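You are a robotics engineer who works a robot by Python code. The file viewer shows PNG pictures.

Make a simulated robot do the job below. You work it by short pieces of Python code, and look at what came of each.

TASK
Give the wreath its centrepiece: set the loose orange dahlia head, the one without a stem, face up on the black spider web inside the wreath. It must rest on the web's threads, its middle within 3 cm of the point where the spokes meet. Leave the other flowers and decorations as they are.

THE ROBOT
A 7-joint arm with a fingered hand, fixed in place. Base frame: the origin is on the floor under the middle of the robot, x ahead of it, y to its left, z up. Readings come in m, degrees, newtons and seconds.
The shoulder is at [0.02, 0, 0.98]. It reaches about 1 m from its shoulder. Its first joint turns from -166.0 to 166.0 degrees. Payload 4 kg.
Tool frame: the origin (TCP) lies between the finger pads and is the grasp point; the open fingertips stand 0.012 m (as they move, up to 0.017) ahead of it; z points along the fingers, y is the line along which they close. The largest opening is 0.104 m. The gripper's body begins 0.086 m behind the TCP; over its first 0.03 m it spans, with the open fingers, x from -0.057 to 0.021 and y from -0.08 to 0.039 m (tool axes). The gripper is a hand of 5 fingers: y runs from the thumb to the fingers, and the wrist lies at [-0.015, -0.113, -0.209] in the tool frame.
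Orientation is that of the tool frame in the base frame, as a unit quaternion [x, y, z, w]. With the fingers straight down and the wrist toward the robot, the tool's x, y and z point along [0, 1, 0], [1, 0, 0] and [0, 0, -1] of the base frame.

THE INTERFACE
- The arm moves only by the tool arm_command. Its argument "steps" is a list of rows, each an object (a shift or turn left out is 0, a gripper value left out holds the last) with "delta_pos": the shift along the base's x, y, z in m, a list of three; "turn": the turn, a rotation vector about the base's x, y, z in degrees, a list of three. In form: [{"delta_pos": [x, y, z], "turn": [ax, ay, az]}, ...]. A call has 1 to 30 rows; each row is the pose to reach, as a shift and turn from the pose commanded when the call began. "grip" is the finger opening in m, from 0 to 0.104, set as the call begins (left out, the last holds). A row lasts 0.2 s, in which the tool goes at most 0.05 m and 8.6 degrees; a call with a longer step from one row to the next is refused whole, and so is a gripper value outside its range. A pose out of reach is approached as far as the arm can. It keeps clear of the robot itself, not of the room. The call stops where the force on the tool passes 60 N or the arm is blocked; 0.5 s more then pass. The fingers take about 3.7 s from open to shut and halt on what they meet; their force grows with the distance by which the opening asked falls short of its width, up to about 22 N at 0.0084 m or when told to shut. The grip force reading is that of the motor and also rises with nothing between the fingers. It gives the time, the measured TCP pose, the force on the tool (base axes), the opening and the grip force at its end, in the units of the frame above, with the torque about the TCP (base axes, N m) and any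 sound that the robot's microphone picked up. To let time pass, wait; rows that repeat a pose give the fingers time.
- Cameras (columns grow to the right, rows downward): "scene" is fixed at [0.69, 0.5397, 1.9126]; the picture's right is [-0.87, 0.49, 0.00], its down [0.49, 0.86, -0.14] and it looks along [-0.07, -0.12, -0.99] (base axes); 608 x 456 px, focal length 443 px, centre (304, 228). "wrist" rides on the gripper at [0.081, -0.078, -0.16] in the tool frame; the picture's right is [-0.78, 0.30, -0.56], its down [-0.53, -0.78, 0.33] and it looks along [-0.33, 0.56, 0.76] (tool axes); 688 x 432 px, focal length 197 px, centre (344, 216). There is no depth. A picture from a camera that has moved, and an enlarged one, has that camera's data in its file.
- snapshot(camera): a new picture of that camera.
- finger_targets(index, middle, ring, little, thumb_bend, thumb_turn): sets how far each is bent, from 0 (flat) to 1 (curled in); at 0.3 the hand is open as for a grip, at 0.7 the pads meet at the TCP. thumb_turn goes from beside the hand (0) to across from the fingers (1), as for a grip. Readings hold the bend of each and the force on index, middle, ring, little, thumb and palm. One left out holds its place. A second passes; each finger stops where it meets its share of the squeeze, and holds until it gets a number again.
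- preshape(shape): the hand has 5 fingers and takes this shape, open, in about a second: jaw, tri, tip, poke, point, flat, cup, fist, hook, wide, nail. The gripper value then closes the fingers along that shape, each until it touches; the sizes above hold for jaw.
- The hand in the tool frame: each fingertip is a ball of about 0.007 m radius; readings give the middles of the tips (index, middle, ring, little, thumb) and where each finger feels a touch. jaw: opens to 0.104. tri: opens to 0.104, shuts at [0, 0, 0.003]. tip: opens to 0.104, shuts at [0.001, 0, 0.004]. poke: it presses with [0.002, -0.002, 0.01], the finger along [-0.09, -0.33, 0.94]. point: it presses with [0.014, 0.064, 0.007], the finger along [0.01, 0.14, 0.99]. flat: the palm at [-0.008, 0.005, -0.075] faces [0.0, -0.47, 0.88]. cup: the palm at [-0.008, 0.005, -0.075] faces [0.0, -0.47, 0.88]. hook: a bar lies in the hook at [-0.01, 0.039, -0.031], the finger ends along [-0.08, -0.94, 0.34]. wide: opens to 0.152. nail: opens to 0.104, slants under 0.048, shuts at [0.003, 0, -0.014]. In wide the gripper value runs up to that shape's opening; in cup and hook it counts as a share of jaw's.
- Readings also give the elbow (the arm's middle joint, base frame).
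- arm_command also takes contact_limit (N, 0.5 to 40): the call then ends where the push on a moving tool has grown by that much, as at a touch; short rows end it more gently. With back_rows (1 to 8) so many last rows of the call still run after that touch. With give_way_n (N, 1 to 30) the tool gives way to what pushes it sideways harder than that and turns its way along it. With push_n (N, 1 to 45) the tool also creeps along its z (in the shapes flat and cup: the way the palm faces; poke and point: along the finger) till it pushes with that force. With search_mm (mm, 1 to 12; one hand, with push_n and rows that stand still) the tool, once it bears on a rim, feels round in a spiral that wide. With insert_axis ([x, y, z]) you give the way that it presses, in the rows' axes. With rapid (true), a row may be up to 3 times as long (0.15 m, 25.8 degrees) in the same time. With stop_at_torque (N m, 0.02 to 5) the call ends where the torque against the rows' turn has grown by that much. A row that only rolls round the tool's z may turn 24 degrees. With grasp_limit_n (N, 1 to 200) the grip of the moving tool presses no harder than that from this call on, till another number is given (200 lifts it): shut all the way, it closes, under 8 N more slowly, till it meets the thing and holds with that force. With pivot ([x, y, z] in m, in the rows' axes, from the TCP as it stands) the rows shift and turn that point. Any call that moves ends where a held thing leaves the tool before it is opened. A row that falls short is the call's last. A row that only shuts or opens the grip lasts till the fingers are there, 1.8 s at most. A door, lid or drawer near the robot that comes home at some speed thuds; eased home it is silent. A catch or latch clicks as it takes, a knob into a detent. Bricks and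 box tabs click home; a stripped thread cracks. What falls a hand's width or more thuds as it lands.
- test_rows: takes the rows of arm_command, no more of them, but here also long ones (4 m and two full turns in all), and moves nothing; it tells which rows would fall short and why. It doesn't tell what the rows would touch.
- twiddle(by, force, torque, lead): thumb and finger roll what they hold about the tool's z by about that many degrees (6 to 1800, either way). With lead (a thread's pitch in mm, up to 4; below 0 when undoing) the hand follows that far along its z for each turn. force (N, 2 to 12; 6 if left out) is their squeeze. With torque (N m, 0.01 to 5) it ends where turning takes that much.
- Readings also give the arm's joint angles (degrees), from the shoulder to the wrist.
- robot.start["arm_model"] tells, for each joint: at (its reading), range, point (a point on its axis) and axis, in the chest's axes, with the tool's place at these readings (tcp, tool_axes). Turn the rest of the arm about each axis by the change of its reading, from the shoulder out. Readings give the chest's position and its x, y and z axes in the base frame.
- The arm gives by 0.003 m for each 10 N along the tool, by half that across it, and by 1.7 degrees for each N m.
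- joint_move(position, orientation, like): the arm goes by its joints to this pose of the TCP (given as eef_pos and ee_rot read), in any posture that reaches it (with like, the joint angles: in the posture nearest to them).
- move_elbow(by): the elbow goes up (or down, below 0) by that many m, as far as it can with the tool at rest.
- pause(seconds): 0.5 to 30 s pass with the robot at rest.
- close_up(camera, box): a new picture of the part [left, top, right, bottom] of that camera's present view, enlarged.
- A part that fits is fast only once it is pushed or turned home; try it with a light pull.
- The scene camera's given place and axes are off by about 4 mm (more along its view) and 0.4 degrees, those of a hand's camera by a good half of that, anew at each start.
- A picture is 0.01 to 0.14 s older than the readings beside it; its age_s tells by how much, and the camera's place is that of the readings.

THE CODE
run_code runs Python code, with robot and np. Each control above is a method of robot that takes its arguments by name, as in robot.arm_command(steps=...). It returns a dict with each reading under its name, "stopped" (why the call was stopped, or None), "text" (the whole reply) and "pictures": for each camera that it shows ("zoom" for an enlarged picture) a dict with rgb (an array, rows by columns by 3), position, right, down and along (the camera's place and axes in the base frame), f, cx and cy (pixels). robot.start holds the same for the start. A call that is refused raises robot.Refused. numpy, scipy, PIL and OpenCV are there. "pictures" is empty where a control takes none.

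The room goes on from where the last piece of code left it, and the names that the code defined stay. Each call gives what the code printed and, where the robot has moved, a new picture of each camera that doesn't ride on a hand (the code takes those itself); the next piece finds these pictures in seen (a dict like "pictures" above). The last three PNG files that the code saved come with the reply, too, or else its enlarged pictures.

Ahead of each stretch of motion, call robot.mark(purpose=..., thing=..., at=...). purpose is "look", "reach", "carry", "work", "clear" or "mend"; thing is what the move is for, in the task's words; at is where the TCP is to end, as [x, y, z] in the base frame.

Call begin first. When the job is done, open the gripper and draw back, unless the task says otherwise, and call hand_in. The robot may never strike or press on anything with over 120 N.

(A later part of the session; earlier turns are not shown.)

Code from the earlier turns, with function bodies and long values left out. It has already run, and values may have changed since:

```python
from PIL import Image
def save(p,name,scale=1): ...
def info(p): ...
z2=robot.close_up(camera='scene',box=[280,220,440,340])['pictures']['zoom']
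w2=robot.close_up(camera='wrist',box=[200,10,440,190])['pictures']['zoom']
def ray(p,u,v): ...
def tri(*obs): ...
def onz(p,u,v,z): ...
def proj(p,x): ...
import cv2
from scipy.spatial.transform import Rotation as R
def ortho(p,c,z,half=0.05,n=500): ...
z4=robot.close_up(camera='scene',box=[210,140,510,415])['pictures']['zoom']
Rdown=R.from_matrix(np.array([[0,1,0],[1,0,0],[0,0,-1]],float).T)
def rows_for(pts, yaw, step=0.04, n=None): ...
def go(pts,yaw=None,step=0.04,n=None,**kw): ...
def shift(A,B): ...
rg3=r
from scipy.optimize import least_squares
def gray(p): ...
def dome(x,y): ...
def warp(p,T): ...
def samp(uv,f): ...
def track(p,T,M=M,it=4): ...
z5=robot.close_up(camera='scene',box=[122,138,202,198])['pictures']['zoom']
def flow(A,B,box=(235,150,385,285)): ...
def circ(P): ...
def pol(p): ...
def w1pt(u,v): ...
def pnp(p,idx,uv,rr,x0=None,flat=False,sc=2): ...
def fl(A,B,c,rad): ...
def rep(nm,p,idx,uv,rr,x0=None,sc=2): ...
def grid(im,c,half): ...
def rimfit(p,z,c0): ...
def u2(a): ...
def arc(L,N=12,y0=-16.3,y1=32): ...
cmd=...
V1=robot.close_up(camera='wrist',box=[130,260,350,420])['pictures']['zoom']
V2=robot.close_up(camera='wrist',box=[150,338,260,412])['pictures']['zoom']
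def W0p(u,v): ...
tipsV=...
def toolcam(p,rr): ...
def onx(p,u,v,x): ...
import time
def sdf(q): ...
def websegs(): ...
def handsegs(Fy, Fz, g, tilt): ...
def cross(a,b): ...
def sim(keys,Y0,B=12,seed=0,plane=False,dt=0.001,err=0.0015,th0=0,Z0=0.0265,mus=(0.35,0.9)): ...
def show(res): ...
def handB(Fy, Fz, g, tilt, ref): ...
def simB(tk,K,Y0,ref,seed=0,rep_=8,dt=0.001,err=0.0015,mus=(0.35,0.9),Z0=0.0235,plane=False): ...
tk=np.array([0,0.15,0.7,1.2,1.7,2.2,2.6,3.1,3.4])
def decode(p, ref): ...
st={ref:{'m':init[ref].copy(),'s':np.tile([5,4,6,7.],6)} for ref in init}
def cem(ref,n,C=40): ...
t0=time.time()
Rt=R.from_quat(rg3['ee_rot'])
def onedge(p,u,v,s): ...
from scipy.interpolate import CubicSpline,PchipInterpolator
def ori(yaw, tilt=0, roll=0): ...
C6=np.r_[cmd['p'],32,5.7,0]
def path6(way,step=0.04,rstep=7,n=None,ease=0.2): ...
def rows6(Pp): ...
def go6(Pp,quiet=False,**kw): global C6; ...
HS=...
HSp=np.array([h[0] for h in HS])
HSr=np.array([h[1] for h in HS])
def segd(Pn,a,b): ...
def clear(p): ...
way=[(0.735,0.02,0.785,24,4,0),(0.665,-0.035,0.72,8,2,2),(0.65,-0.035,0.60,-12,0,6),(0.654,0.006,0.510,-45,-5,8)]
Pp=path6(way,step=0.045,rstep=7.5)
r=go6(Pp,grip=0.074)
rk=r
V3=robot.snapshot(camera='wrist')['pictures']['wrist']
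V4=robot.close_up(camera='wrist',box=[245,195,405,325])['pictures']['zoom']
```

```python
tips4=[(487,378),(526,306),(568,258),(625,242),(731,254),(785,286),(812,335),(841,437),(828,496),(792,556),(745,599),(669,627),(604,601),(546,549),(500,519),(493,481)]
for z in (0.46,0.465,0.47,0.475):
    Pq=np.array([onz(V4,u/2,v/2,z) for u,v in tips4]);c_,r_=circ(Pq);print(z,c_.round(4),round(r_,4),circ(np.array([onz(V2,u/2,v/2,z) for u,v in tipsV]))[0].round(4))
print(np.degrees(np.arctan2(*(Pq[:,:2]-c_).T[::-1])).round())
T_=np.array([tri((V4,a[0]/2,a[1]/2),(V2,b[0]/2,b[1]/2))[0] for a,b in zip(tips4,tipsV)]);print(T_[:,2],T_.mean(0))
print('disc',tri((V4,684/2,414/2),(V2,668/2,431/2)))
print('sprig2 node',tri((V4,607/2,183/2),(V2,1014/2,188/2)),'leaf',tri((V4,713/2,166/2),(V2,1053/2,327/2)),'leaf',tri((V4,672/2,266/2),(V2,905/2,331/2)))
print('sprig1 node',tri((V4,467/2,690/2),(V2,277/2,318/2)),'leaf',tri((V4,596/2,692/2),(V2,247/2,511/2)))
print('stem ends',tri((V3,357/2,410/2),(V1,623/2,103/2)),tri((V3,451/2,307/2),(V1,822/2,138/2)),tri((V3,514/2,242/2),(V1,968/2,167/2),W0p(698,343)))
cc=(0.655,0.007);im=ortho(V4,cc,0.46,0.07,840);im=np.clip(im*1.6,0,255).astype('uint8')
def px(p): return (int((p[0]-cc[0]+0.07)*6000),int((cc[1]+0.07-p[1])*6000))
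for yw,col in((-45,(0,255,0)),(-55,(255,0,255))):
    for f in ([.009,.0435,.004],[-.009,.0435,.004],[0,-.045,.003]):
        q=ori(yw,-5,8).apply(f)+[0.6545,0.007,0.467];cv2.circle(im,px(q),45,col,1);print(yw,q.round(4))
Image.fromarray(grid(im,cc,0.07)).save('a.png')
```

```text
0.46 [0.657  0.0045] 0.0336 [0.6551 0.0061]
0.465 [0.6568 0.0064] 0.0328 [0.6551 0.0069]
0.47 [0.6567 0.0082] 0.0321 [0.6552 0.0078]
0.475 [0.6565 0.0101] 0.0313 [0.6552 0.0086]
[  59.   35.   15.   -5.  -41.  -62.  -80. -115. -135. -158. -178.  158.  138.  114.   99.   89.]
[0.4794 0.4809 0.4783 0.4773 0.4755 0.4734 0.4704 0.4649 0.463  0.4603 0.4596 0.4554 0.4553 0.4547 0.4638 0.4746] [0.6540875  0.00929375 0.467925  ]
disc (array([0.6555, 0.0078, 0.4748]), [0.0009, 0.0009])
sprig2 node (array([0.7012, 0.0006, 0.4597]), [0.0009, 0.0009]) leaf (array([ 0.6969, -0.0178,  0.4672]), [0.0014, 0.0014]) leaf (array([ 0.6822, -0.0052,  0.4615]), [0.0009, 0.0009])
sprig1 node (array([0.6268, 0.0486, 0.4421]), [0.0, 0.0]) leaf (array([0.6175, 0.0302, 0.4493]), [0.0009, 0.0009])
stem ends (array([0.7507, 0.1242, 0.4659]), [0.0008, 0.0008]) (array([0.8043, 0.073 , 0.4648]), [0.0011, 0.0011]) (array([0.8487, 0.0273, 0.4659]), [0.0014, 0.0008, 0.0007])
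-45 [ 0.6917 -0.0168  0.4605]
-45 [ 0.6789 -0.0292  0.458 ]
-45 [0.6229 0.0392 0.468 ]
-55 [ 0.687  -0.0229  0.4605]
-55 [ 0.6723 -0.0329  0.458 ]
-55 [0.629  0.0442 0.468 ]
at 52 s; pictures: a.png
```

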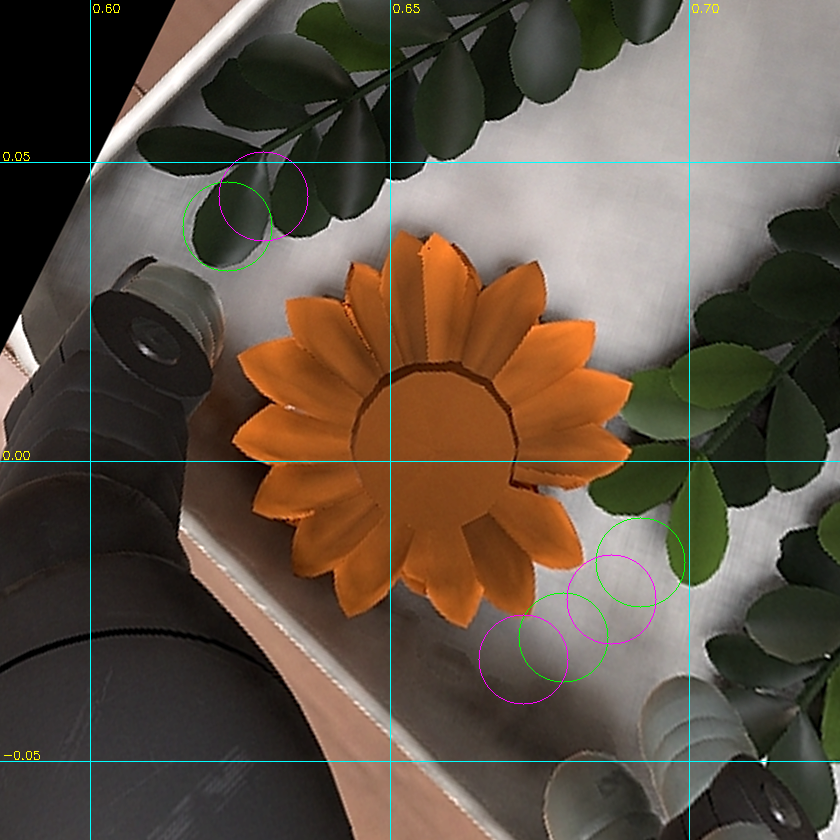

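```python
V5=robot.close_up(camera='wrist',box=[240,90,400,240])['pictures']['zoom']
def br(p,k=2.2): q=dict(p);q['rgb']=np.clip(np.asarray(p['rgb']).astype(float)*k,0,255).astype('uint8');return q
cc=(0.78,-0.06)
Image.fromarray(np.hstack([grid(ortho(br(p),cc,0.46,0.08,720),cc,0.08) for p in (V1,V5)])).save('a.png')
# plane sweep on the two far sprigs
def g1(im): return cv2.cvtColor(im,cv2.COLOR_RGB2GRAY).astype('float32')
for c_ in[(0.775,-0.118),(0.737,-0.083),(0.795,-0.095),(0.82,-0.065),(0.76,-0.06),(0.785,-0.03),(0.86,-0.03)]:
    sc_=[];zs_=np.arange(0.445,0.485,0.001)
    for z in zs_:
        a,b=[np.log(g1(ortho(p,c_,z,0.014,70))+5) for p in (V1,V5)];sc_.append(np.corrcoef(a.ravel(),b.ravel())[0,1])
    print(c_,zs_[np.argmax(sc_)].round(3),round(max(sc_),2))
save(br(robot.close_up(camera='wrist',box=[215,230,350,340])['pictures']['zoom']),'b.png',2)
print('corners',tri((V3,640/2,659/2),W0p(497,683),(V1,160/2,788/2)),tri((V3,778/2,305/2),W0p(890,570),(V1,1092/2,718/2)))
print('seat',circ(np.array([onz(V3,u/2,v/2,0.45) for u,v in[(500,154),(400,142),(300,162),(210,222),(171,320),(190,405)]])))
```

```text
(0.775, -0.118) 0.463 0.67
(0.737, -0.083) 0.46 0.42
(0.795, -0.095) 0.445 0.43
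(0.82, -0.065) 0.449 0.68
(0.76, -0.06) 0.467 0.57
(0.785, -0.03) 0.446 0.58
(0.86, -0.03) 0.463 0.8
corners (array([0.5896, 0.0316, 0.4677]), [0.004, 0.0014, 0.0049]) (array([ 0.7778, -0.1586,  0.4772]), [0.0016, 0.0026, 0.0019])
seat (array([0.80201698, 0.04335735]), np.float64(0.14376054206350794))
at 52 s; pictures: a.png, b.png
```

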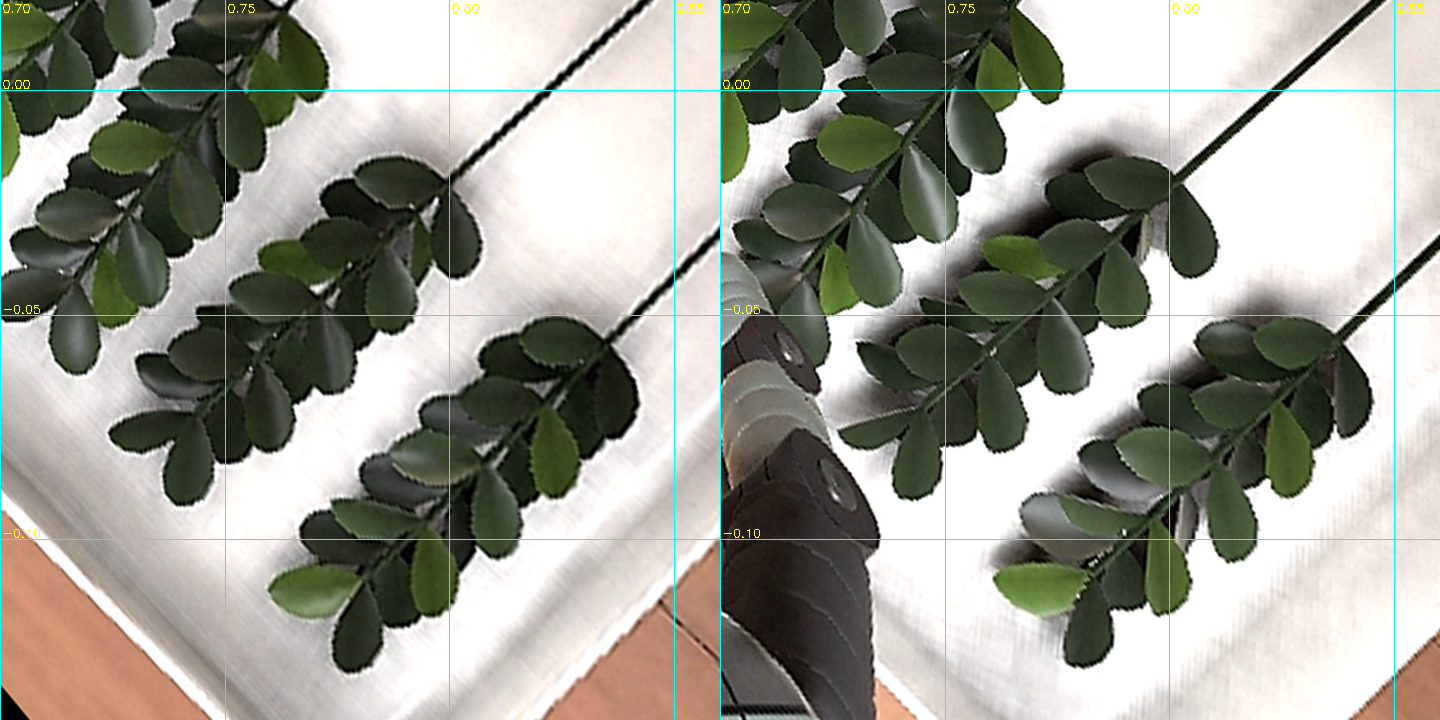

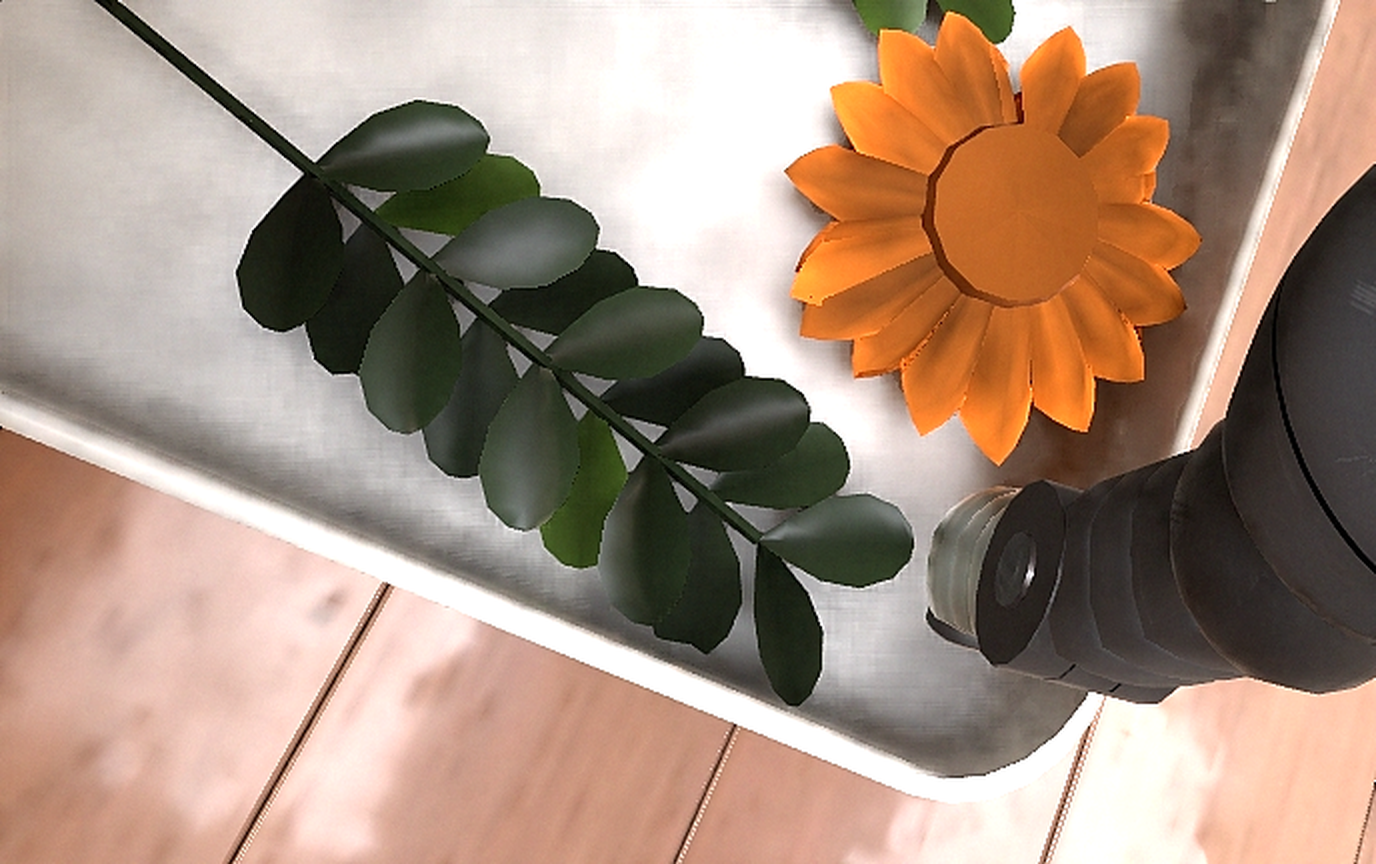

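```python
o3=C6[:3]-np.array(rk['eef_pos']);o3*=0.6;print(o3)
A_=np.array([0.6512,-0.003,0])+o3
Pp=np.array([np.r_[A_[:2]*0.5+C6[:2]*0.5,0.505,-43,-4.5,8],np.r_[A_[:2],0.497,-40,-4,7],np.r_[A_[:2],0.488,-40,-3,5],np.r_[A_[:2],0.481,-40,-3,4]]+[np.r_[A_[:2],z,-40,-3,4] for z in (0.478,0.475,0.4725,0.4705,0.469,0.4678)])
print([clear(p) for p in Pp[[1,3,-1]]])
r=go6(Pp,contact_limit=2.0);rl=r
V6=robot.close_up(camera='wrist',box=[245,195,405,325])['pictures']['zoom'];save(br(V6,1.5),'a.png',2)
F1,rad=rimfit(V6,0.4705,(0.656,0.008));print(F1,rad,R.from_quat(r['ee_rot']).inv().apply(F1-r['eef_pos']))
```

```text
[ 0.00042  0.00126 -0.00006]
[{'top': np.float64(0.041), 'apron': np.float64(0.054), 'pliers': np.float64(0.055)}, {'top': np.float64(0.049), 'apron': np.float64(0.045), 'pliers': np.float64(0.074)}, {'top': np.float64(0.06), 'apron': np.float64(0.045), 'pliers': np.float64(0.086)}]
t: 54.4
eef_pos: [0.6525, -0.0032, 0.4681]
ee_rot: [0.906, 0.42, 0.021, -0.037]
force: [0.5, 0.3, 0.0]
ft_torque: [0.0, -0.02, -0.01]
opening: 0.0754
grasp_force: 0.1
shape: tri
bend: [0.41, 0.42, 0.95, 0.96, 0.41, 0.99]
finger forces: [0.0, 0.2, 0.0, 0.0, 0.1, 0.0]
fingertips: [[0.0085, 0.0434, 0.0038], [-0.0086, 0.0435, 0.0047], [-0.0243, -0.0074, -0.0565], [-0.0365, -0.0078, -0.0626], [-0.0003, -0.0452, 0.0028]]
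joint angles: [-26.6, 89.9, -34.0, 72.2, 55.4, 3.6, 17.9]
elbow: [0.359, 0.1695, 0.9801]
joints allow a turn about the tool's z of: [90.0, -150.0]
chest position: [-0.0009, 0.0005, 0.9812]
chest axes: [[1.0, 0.0, 0.0], [0.0, 1.0, 0.0], [0.0, 0.0, 1.0]]
[0.65582608 0.00761048 0.4705    ] 0.03304840271363039 [ 0.0105329  -0.00454308 -0.00145174]
at 54 s; pictures: scene, a.png
```

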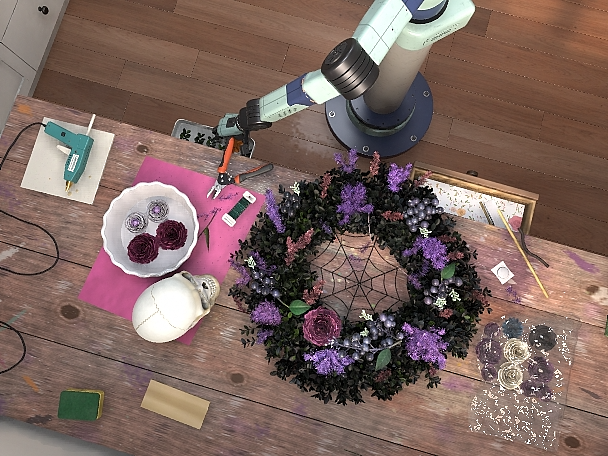

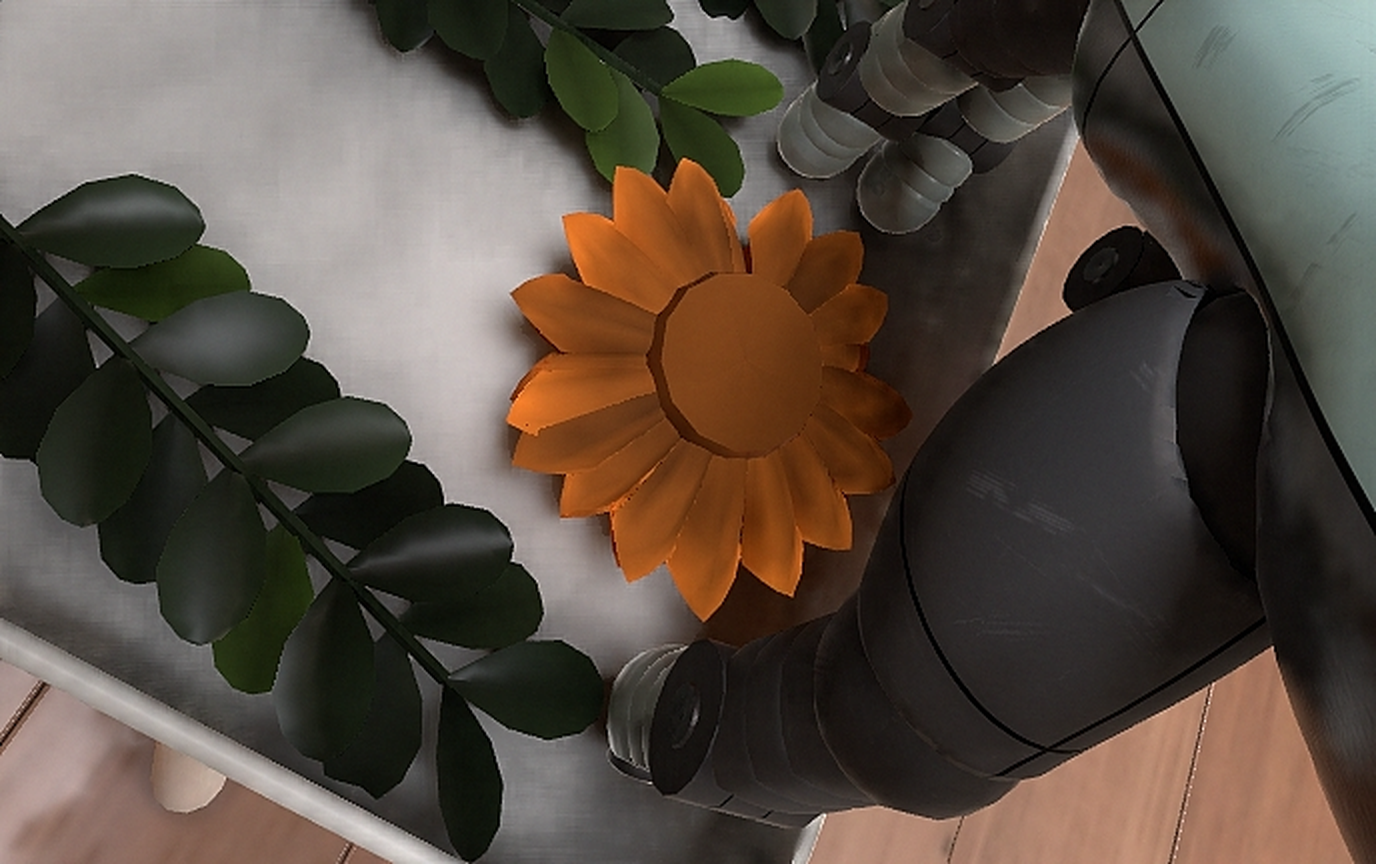

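```python
def rim3d(p,uv,rr,c0,sc=2,n0=(0,0)):
    rs=[ray(p,u/sc,v/sc) for u,v in uv];o=rs[0][0];D=np.array([d for _,d in rs])
    def res(x):
        n=R.from_rotvec([x[3],x[4],0]).apply([0,0,1.]);Pn=o+D*(((x[:3]-o)@n)/(D@n))[:,None];return np.linalg.norm(Pn-x[:3],axis=1)-0.0321
    s=least_squares(res,list(c0)+list(n0),x_scale=[.01,.01,.01,.3,.3]);n=R.from_rotvec([s.x[3],s.x[4],0]).apply([0,0,1.]);Ri=R.from_quat(rr['ee_rot']).inv()
    print('ctr',s.x[:3].round(4),'n',n.round(3),'| tool',Ri.apply(s.x[:3]-rr['eef_pos']).round(4),Ri.apply(n).round(3),'rms',s.fun.std().round(5));return s.x[:3],n
t6=[(510,293),(562,215),(616,166),(684,157),(802,189),(858,232),(887,294),(913,414),(895,485),(851,549),(794,597),(705,622),(628,582),(560,516),(512,464),(507,421)]
Fc,Fn=rim3d(V6,t6,rl,(0.656,0.008,0.47));rim3d(V4,tips4,rk,(0.656,0.008,0.47))
```

```text
ctr [0.6562 0.0077 0.471 ] n [-0.024 -0.016  1.   ] | tool [ 0.0109 -0.0043 -0.0019] [ 0.042 -0.058 -0.997] rms 0.00068
ctr [0.6566 0.0086 0.4715] n [-0.02  -0.036  0.999] | tool [0.0003 0.0023 0.039 ] [ 0.098 -0.075 -0.992] rms 0.00082
at 54 s; pictures: none, as the robot has not moved
```

```python
d=0.0095*u2(50)-0.001*u2(-40)
E_=C6+np.r_[d,-0.0013,-2,0,0]
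Pp=np.array([C6+(E_-C6)*a for a in (0.4,0.8,1,1,1,1,1,1,1)])
r=go6(Pp,grip=0.046,grasp_limit_n=3);rm=r
V7=robot.close_up(camera='wrist',box=[245,195,405,325])['pictures']['zoom'];save(br(V7,1.5),'a.png',2)
```

```text
t: 56.8
eef_pos: [0.6579, 0.0052, 0.4669]
ee_rot: [0.912, 0.407, 0.022, -0.035]
force: [-0.1, 0.7, 2.3]
mean force: [0.1, -0.03, 1.25]
ft_torque: [-0.07, -0.03, 0.02]
opening: 0.0427
grasp_force: 0.2
shape: tri
bend: [0.54, 0.55, 0.96, 0.97, 0.52, 1.0]
finger forces: [0.5, 1.9, 0.0, 0.0, 0.7, 0.0]
fingertips: [[0.0093, 0.028, 0.0043], [-0.0085, 0.0266, 0.0042], [-0.0252, -0.0075, -0.0576], [-0.0379, -0.0083, -0.063], [0.0007, -0.0312, 0.0038]]
touch: [[0.0088, 0.0281, -0.0095], [-0.0125, 0.0262, 0.0119], -, -, [0.0019, -0.0279, -0.0118]]
joint angles: [-30.1, 92.6, -39.2, 70.5, 57.5, 7.6, 23.1]
elbow: [0.3489, 0.1911, 0.9632]
joints allow a turn about the tool's z of: [80.0, -150.0]
chest position: [-0.0009, 0.0005, 0.9812]
chest axes: [[1.0, 0.0, 0.0], [0.0, 1.0, 0.0], [0.0, 0.0, 1.0]]
at 57 s; pictures: scene, a.png
```

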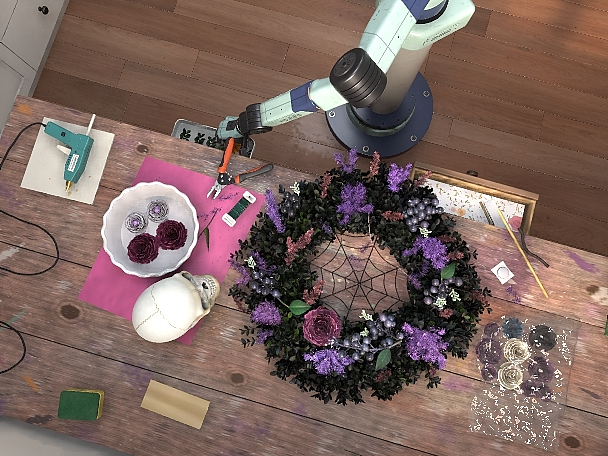

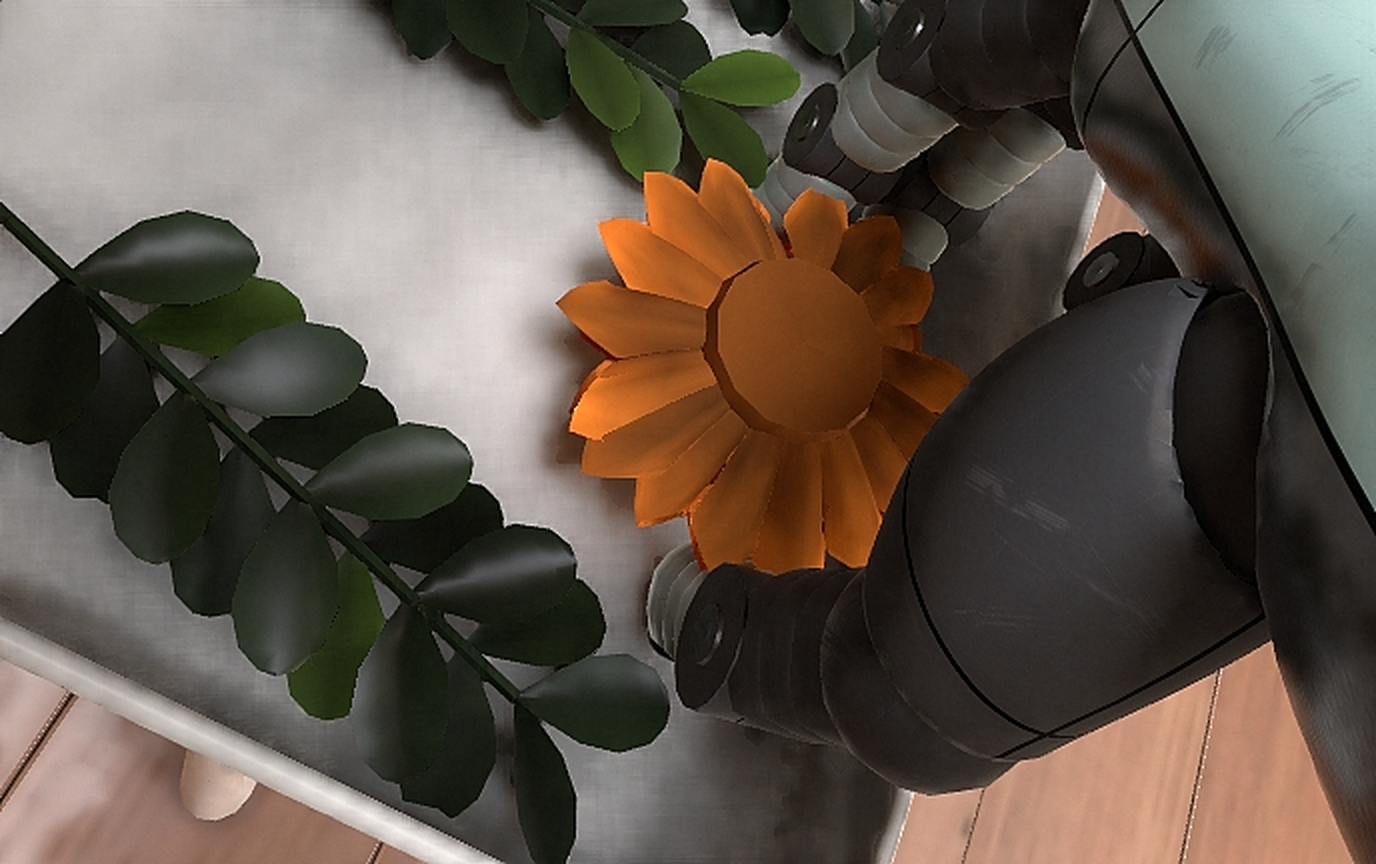

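```python
robot.mark(purpose='carry',thing='loose orange dahlia head',at=[0.54,0.555,0.82])
r=go6(path6([np.r_[C6[:2],0.497,-38,-2,1]],n=5));rn=r
V8=robot.close_up(camera='wrist',box=[245,195,405,325])['pictures']['zoom'];save(br(V8,1.5),'a.png',2)
for c_ in[(300,150),(330,225),(410,115),(440,150),(400,260),(365,175)]: print(fl(V7,V8,c_,16))
way=[(0.655,-0.02,0.56,-12,0,1),(0.665,-0.035,0.70,10,0,1),(0.70,0.01,0.83,25,0,1),(0.71,0.20,0.93,40,0,1),(0.62,0.42,0.94,53,0,1),(0.545,0.545,0.92,62,0,1)]
Pp=path6(way,step=0.046,rstep=7,ease=0.15);print(len(Pp),{k:min(clear(p)[k] for p in Pp) for k in('top','apron','pliers')})
print(np.linalg.norm(np.diff(Pp[:,:2],2,axis=0),axis=1).max()/0.04)
print(robot.test_rows(steps=rows6(Pp))['text'])
```

```text
t: 58.3
eef_pos: [0.656, 0.0058, 0.4973]
ee_rot: [0.899, 0.438, 0.001, -0.019]
force: [0.1, 0.6, 0.4]
ft_torque: [0.01, 0.0, 0.04]
opening: 0.0431
grasp_force: 0.8
shape: tri
bend: [0.54, 0.54, 0.96, 0.97, 0.52, 1.0]
finger forces: [0.6, 0.1, 0.0, 0.0, 0.5, 0.0]
fingertips: [[0.0093, 0.028, 0.0043], [-0.0088, 0.0283, 0.0047], [-0.0252, -0.0071, -0.0559], [-0.0363, -0.0076, -0.0623], [0.0007, -0.0312, 0.0038]]
touch: [[0.0083, 0.0275, -0.0097], -, -, -, [0.0025, -0.0292, -0.0122]]
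joint angles: [-31.3, 88.8, -39.7, 73.7, 54.6, 8.2, 19.8]
elbow: [0.342, 0.1949, 0.9889]
joints allow a turn about the tool's z of: [90.0, -150.0]
chest position: [-0.0009, 0.0005, 0.9812]
chest axes: [[1.0, 0.0, 0.0], [0.0, 1.0, 0.0], [0.0, 0.0, 1.0]]
[-0.71  0.42]
[-59.49  25.39]
[1.81 1.25]
[0.14 1.17]
[-0.17  0.64]
[-0.26  0.94]
28 {'top': np.float64(0.033), 'apron': np.float64(0.032), 'pliers': np.float64(0.05)}
0.2698418185590155
every row is in reach
fingertips at the last pose, as now bent (base frame): [[0.55, 0.574, 0.916], [0.566, 0.565, 0.916], [0.565, 0.526, 0.975], [0.574, 0.52, 0.982], [0.531, 0.517, 0.917]]
at 58 s; pictures: scene, a.png
```

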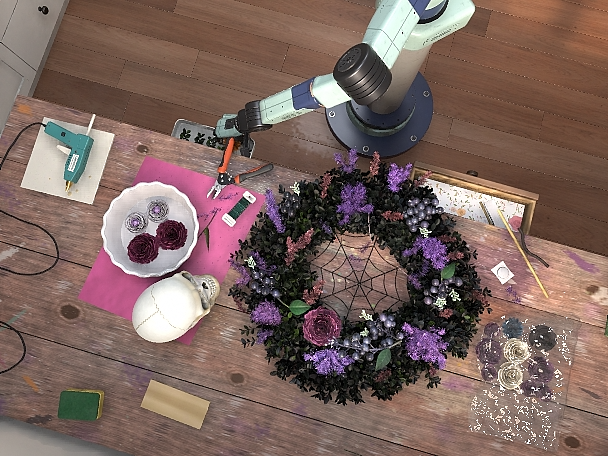

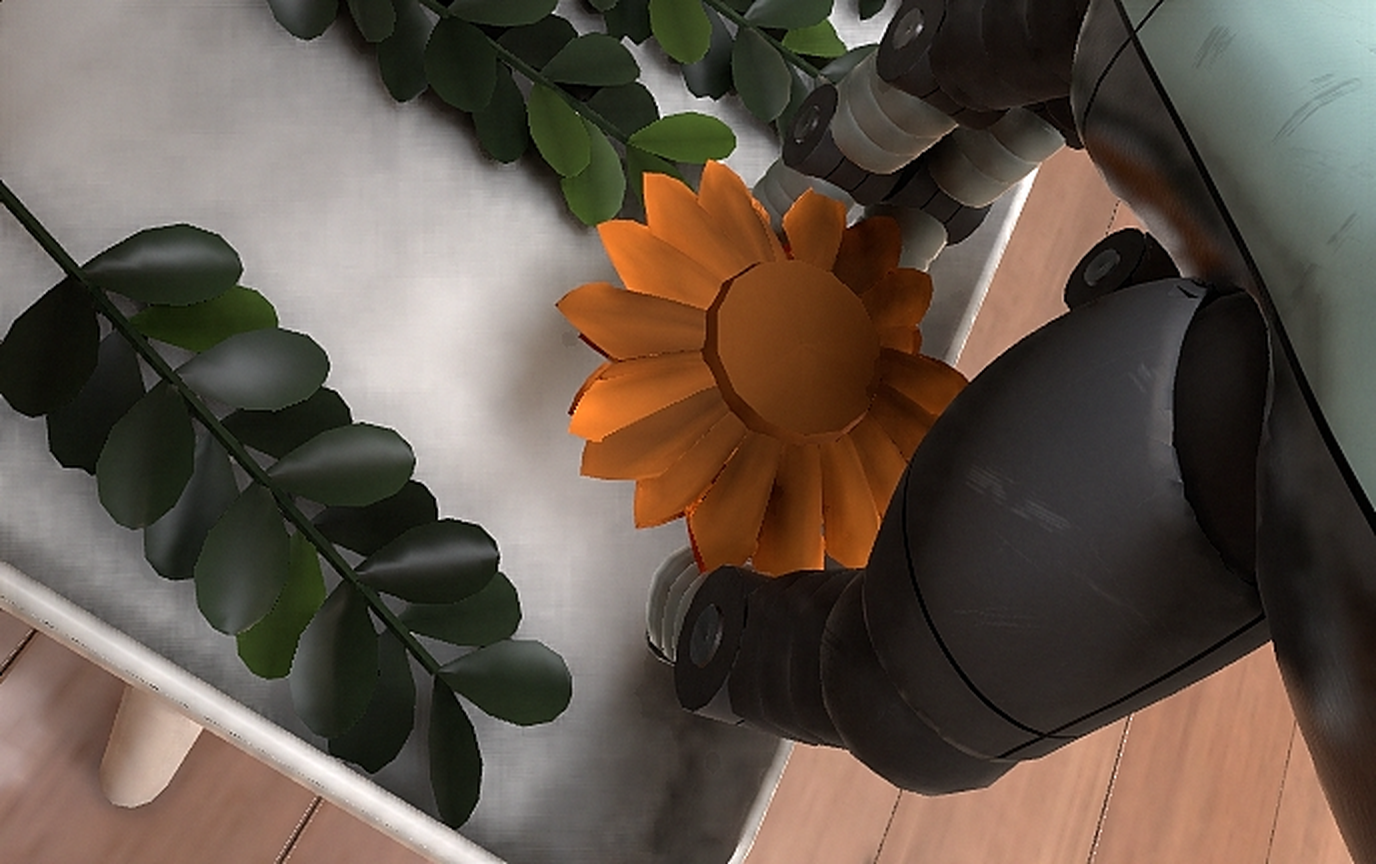

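```python
way=[(0.655,-0.02,0.56,-12,0,5),(0.665,-0.035,0.70,10,0,5),(0.70,0.01,0.83,25,0,5),(0.71,0.20,0.93,40,0,5),(0.62,0.42,0.94,53,0,5),(0.543,0.553,0.905,62,0,4)]
Pp=path6(way,step=0.044,rstep=7,ease=0.15);print(len(Pp),{k:min(clear(p)[k] for p in Pp) for k in('top','apron','pliers')})
r=go6(Pp);ro=r
U0=robot.snapshot(camera='wrist')['pictures']['wrist'];save(U0,'a.png',2)
U1=robot.close_up(camera='wrist',box=[170,150,410,370])['pictures']['zoom'];save(br(U1,1.3),'b.png',2)
V9=robot.close_up(camera='wrist',box=[245,195,405,325])['pictures']['zoom']
for c_ in[(330,140),(410,115),(400,260),(365,175)]: print(fl(V8,V9,c_,16))
save(robot.close_up(camera='scene',box=[160,105,270,185])['pictures']['zoom'],'c.png',1)
```

```text
29 {'top': np.float64(0.033), 'apron': np.float64(0.032), 'pliers': np.float64(0.052)}
t: 64.5
eef_pos: [0.5453, 0.5535, 0.9041]
ee_rot: [0.243, 0.969, 0.012, -0.033]
force: [0.4, 0.0, 0.0]
ft_torque: [0.01, -0.01, 0.0]
opening: 0.0429
grasp_force: 0.1
shape: tri
bend: [0.54, 0.54, 0.96, 0.97, 0.52, 1.0]
finger forces: [0.6, 0.1, 0.1, 0.0, 0.5, 0.0]
fingertips: [[0.0093, 0.028, 0.0043], [-0.0088, 0.0283, 0.0047], [-0.0252, -0.0071, -0.0559], [-0.0363, -0.0076, -0.0623], [0.0007, -0.0312, 0.0038]]
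touch: [[0.0089, 0.0279, -0.0099], -, -, -, [0.0024, -0.0283, -0.0121]]
joint angles: [-25.9, 55.3, 34.8, 54.7, -17.1, 40.9, -12.3]
elbow: [0.3004, 0.1358, 1.1982]
joints allow a turn about the tool's z of: [100.0, -50.0]
chest position: [-0.0009, 0.0005, 0.9812]
chest axes: [[1.0, 0.0, 0.0], [0.0, 1.0, 0.0], [0.0, 0.0, 1.0]]
[-95.5   -4.83]
[ 0.53 -0.44]
[0.28 1.58]
[-0.29 -1.55]
at 64 s; pictures: scene, a.png, b.png, c.png
```

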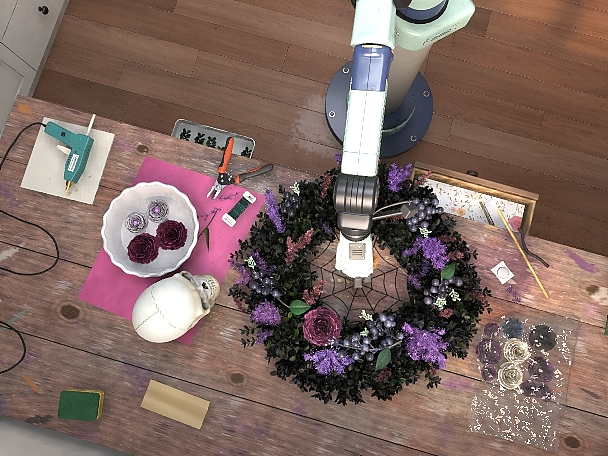

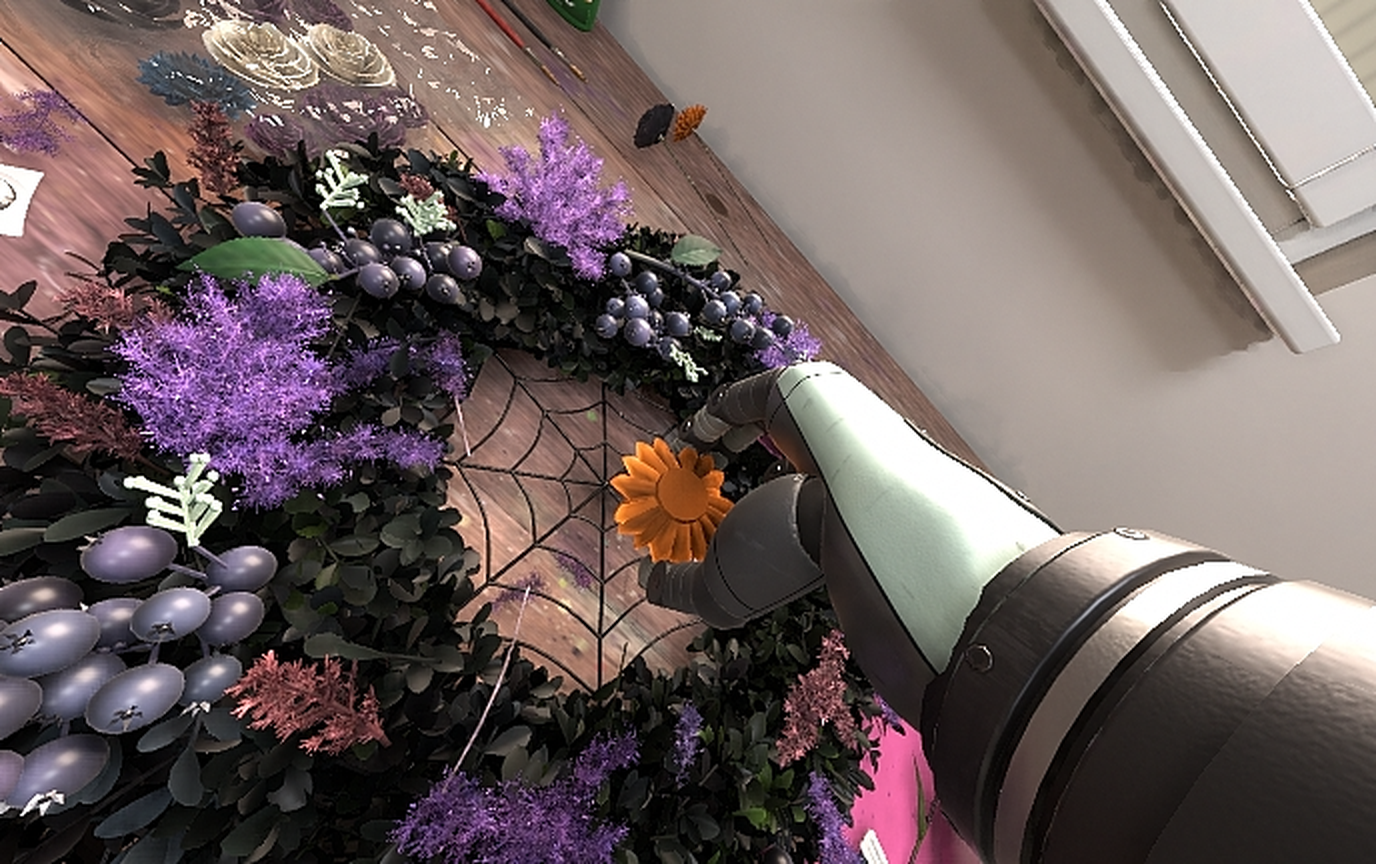

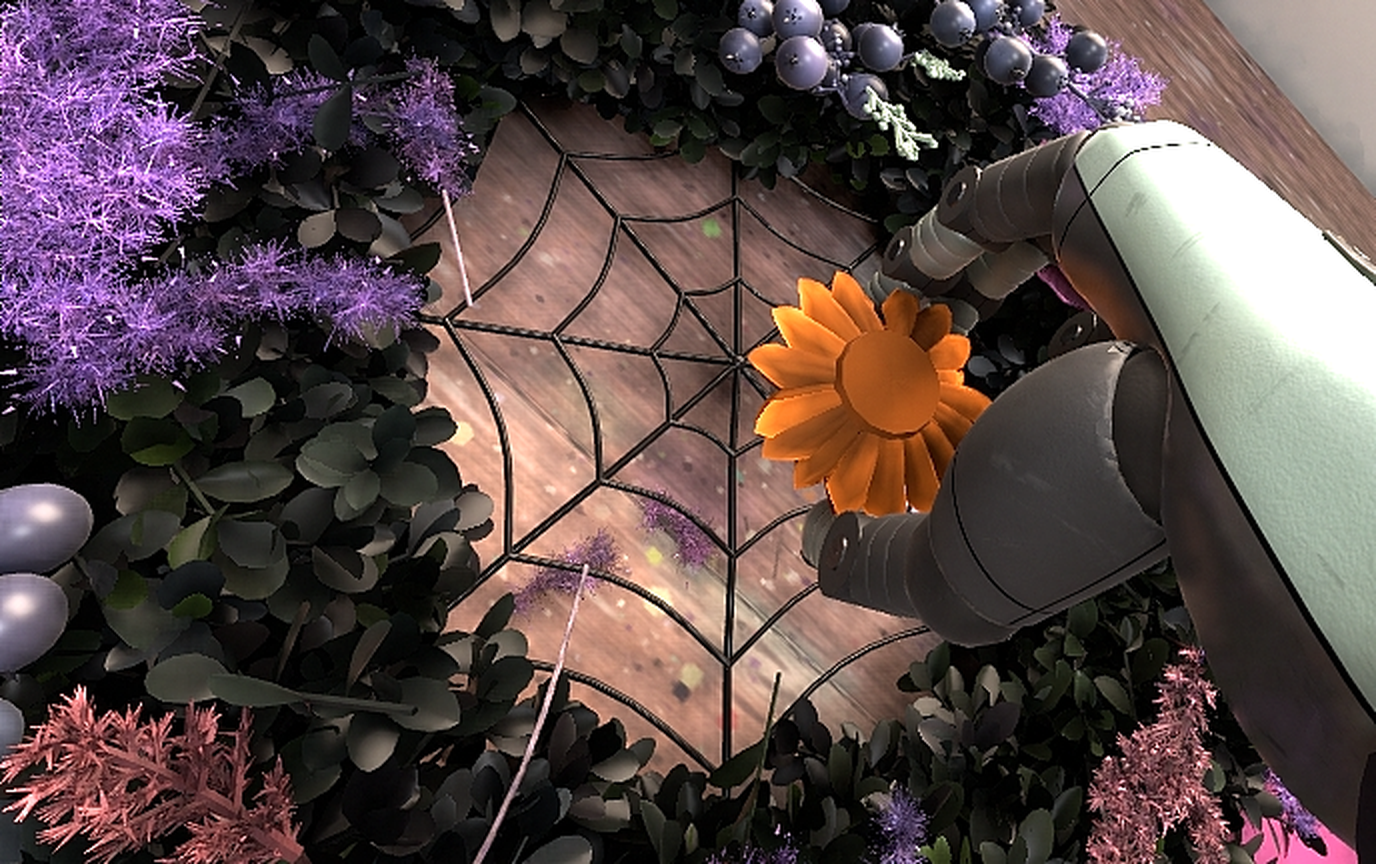

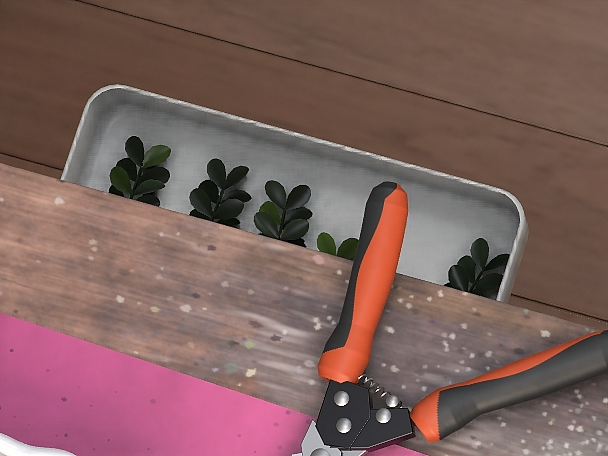

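```python
d_=[onz(U1,b[0]/2,b[1]/2,0.759)-onz(z2,*a,0.759) for a,b in[((354,324),(711,228)),((288,130),(654,556)),((242,87),(690,676)),((403,144),(462,433))]];print(np.round(d_,4))
z2c=dict(z2);z2c['position']=z2['position']+np.mean(d_,0)
z4c=dict(z4);z4c['position']=z4['position']+np.mean(d_,0)
pairs={'hub':((302,243),(736,361)),'n1_220':((320,190),(671,421)),'n1_265':((279,193),(733,455)),'n1_173':((350,222),(655,351)),'n1_129':((352,262),(682,294)),'n1_89':((329,292),(736,281)),
'n2_220':((338,146),(600,481)),'n2_265':((255,142),(732,555)),'n2_173':((398,202),(555,337)),'n2_129':((408,286),(620,218)),'n2_89':((357,343),(736,200)),'n3_220':((357,99),(509,556)),'n3_265':((233,95),(729,664)),'n3_173':((446,183),(449,321)),
'pinkstem':((347,87),(586,566)),'greenstem':((234,86),(778,674)),'pinkstem2':((446,176),(470,305))}
WP={}
for k_,(a,b) in pairs.items(): WP[k_],e=tri((z2c,*a),(U1,b[0]/2,b[1]/2));print(k_,WP[k_],e)
print('pinkstem root',tri((z4c,638/2,242/2),(U0,455/2,770/2)))
print('berry',tri((z4c,786/2,292/2),(U0,241/2,567/2)),'white',tri((z4c,823/2,306/2),(U0,185/2,497/2)),'white far',tri((z4c,625/2,580/2),(U0,686/2,362/2)),'red',tri((z4c,682/2,245/2),(U0,385/2,740/2)))
t9=[(556,305),(599,224),(644,173),(709,160),(806,190),(894,216),(931,273),(969,377),(700,570),(636,527),(581,474),(569,417)]
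Fc,Fn=rim3d(V8,t9,rn,(0.659,0.008,0.508))
Image.fromarray(np.hstack([grid(ortho(p,WP['hub'][:2],WP['hub'][2],0.13,680),WP['hub'][:2],0.13) for p in (z2c,U1)])).save('a.png')
```

```text
[[-0.004   0.0067 -0.    ]
 [-0.0034  0.0047 -0.    ]
 [-0.0037  0.0039 -0.    ]
 [-0.0051  0.0052 -0.    ]]
hub [0.5544 0.6008 0.7713] [0.0004, 0.0004]
n1_220 [0.5263 0.576  0.7746] [0.0004, 0.0004]
n1_265 [0.5512 0.5636 0.7706] [0.0004, 0.0004]
n1_173 [0.5201 0.6037 0.7756] [0.0003, 0.0003]
n1_129 [0.5319 0.6279 0.7741] [0.0003, 0.0003]
n1_89 [0.5556 0.637  0.7717] [0.0005, 0.0005]
n2_220 [0.5009 0.5559 0.7745] [0.0002, 0.0002]
n2_265 [0.5482 0.5263 0.7732] [0.0, 0.0]
n2_173 [0.4846 0.6084 0.7737] [0.0, 0.0]
n2_129 [0.5074 0.6598 0.7734] [0.0, 0.0]
n2_89 [0.5566 0.6749 0.774 ] [0.0005, 0.0005]
n3_220 [0.4733 0.5344 0.773 ] [0.0006, 0.0006]
n3_265 [0.5452 0.4908 0.7737] [0.0005, 0.0005]
n3_173 [0.4502 0.6131 0.7741] [0.0003, 0.0003]
pinkstem [0.4864 0.5256 0.8349] [0.0001, 0.0001]
greenstem [0.5468 0.4885 0.8149] [0.0001, 0.0001]
pinkstem2 [0.455  0.6071 0.8088] [0.0002, 0.0002]
pinkstem root (array([0.4574, 0.4605, 0.8532]), [0.0001, 0.0001])
berry (array([0.3782, 0.5451, 0.8393]), [0.0, 0.0]) white (array([0.3677, 0.5667, 0.866 ]), [0.0003, 0.0003]) white far (array([0.5884, 0.6659, 0.8636]), [0.0022, 0.0022]) red (array([0.4342, 0.4792, 0.8682]), [0.0001, 0.0001])
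ctr [0.6606 0.01   0.5   ] n [0.201 0.103 0.974] | tool [ 0.0062  0.001  -0.0026] [ 0.223  0.062 -0.973] rms 0.00114
at 64 s; pictures: a.png
```

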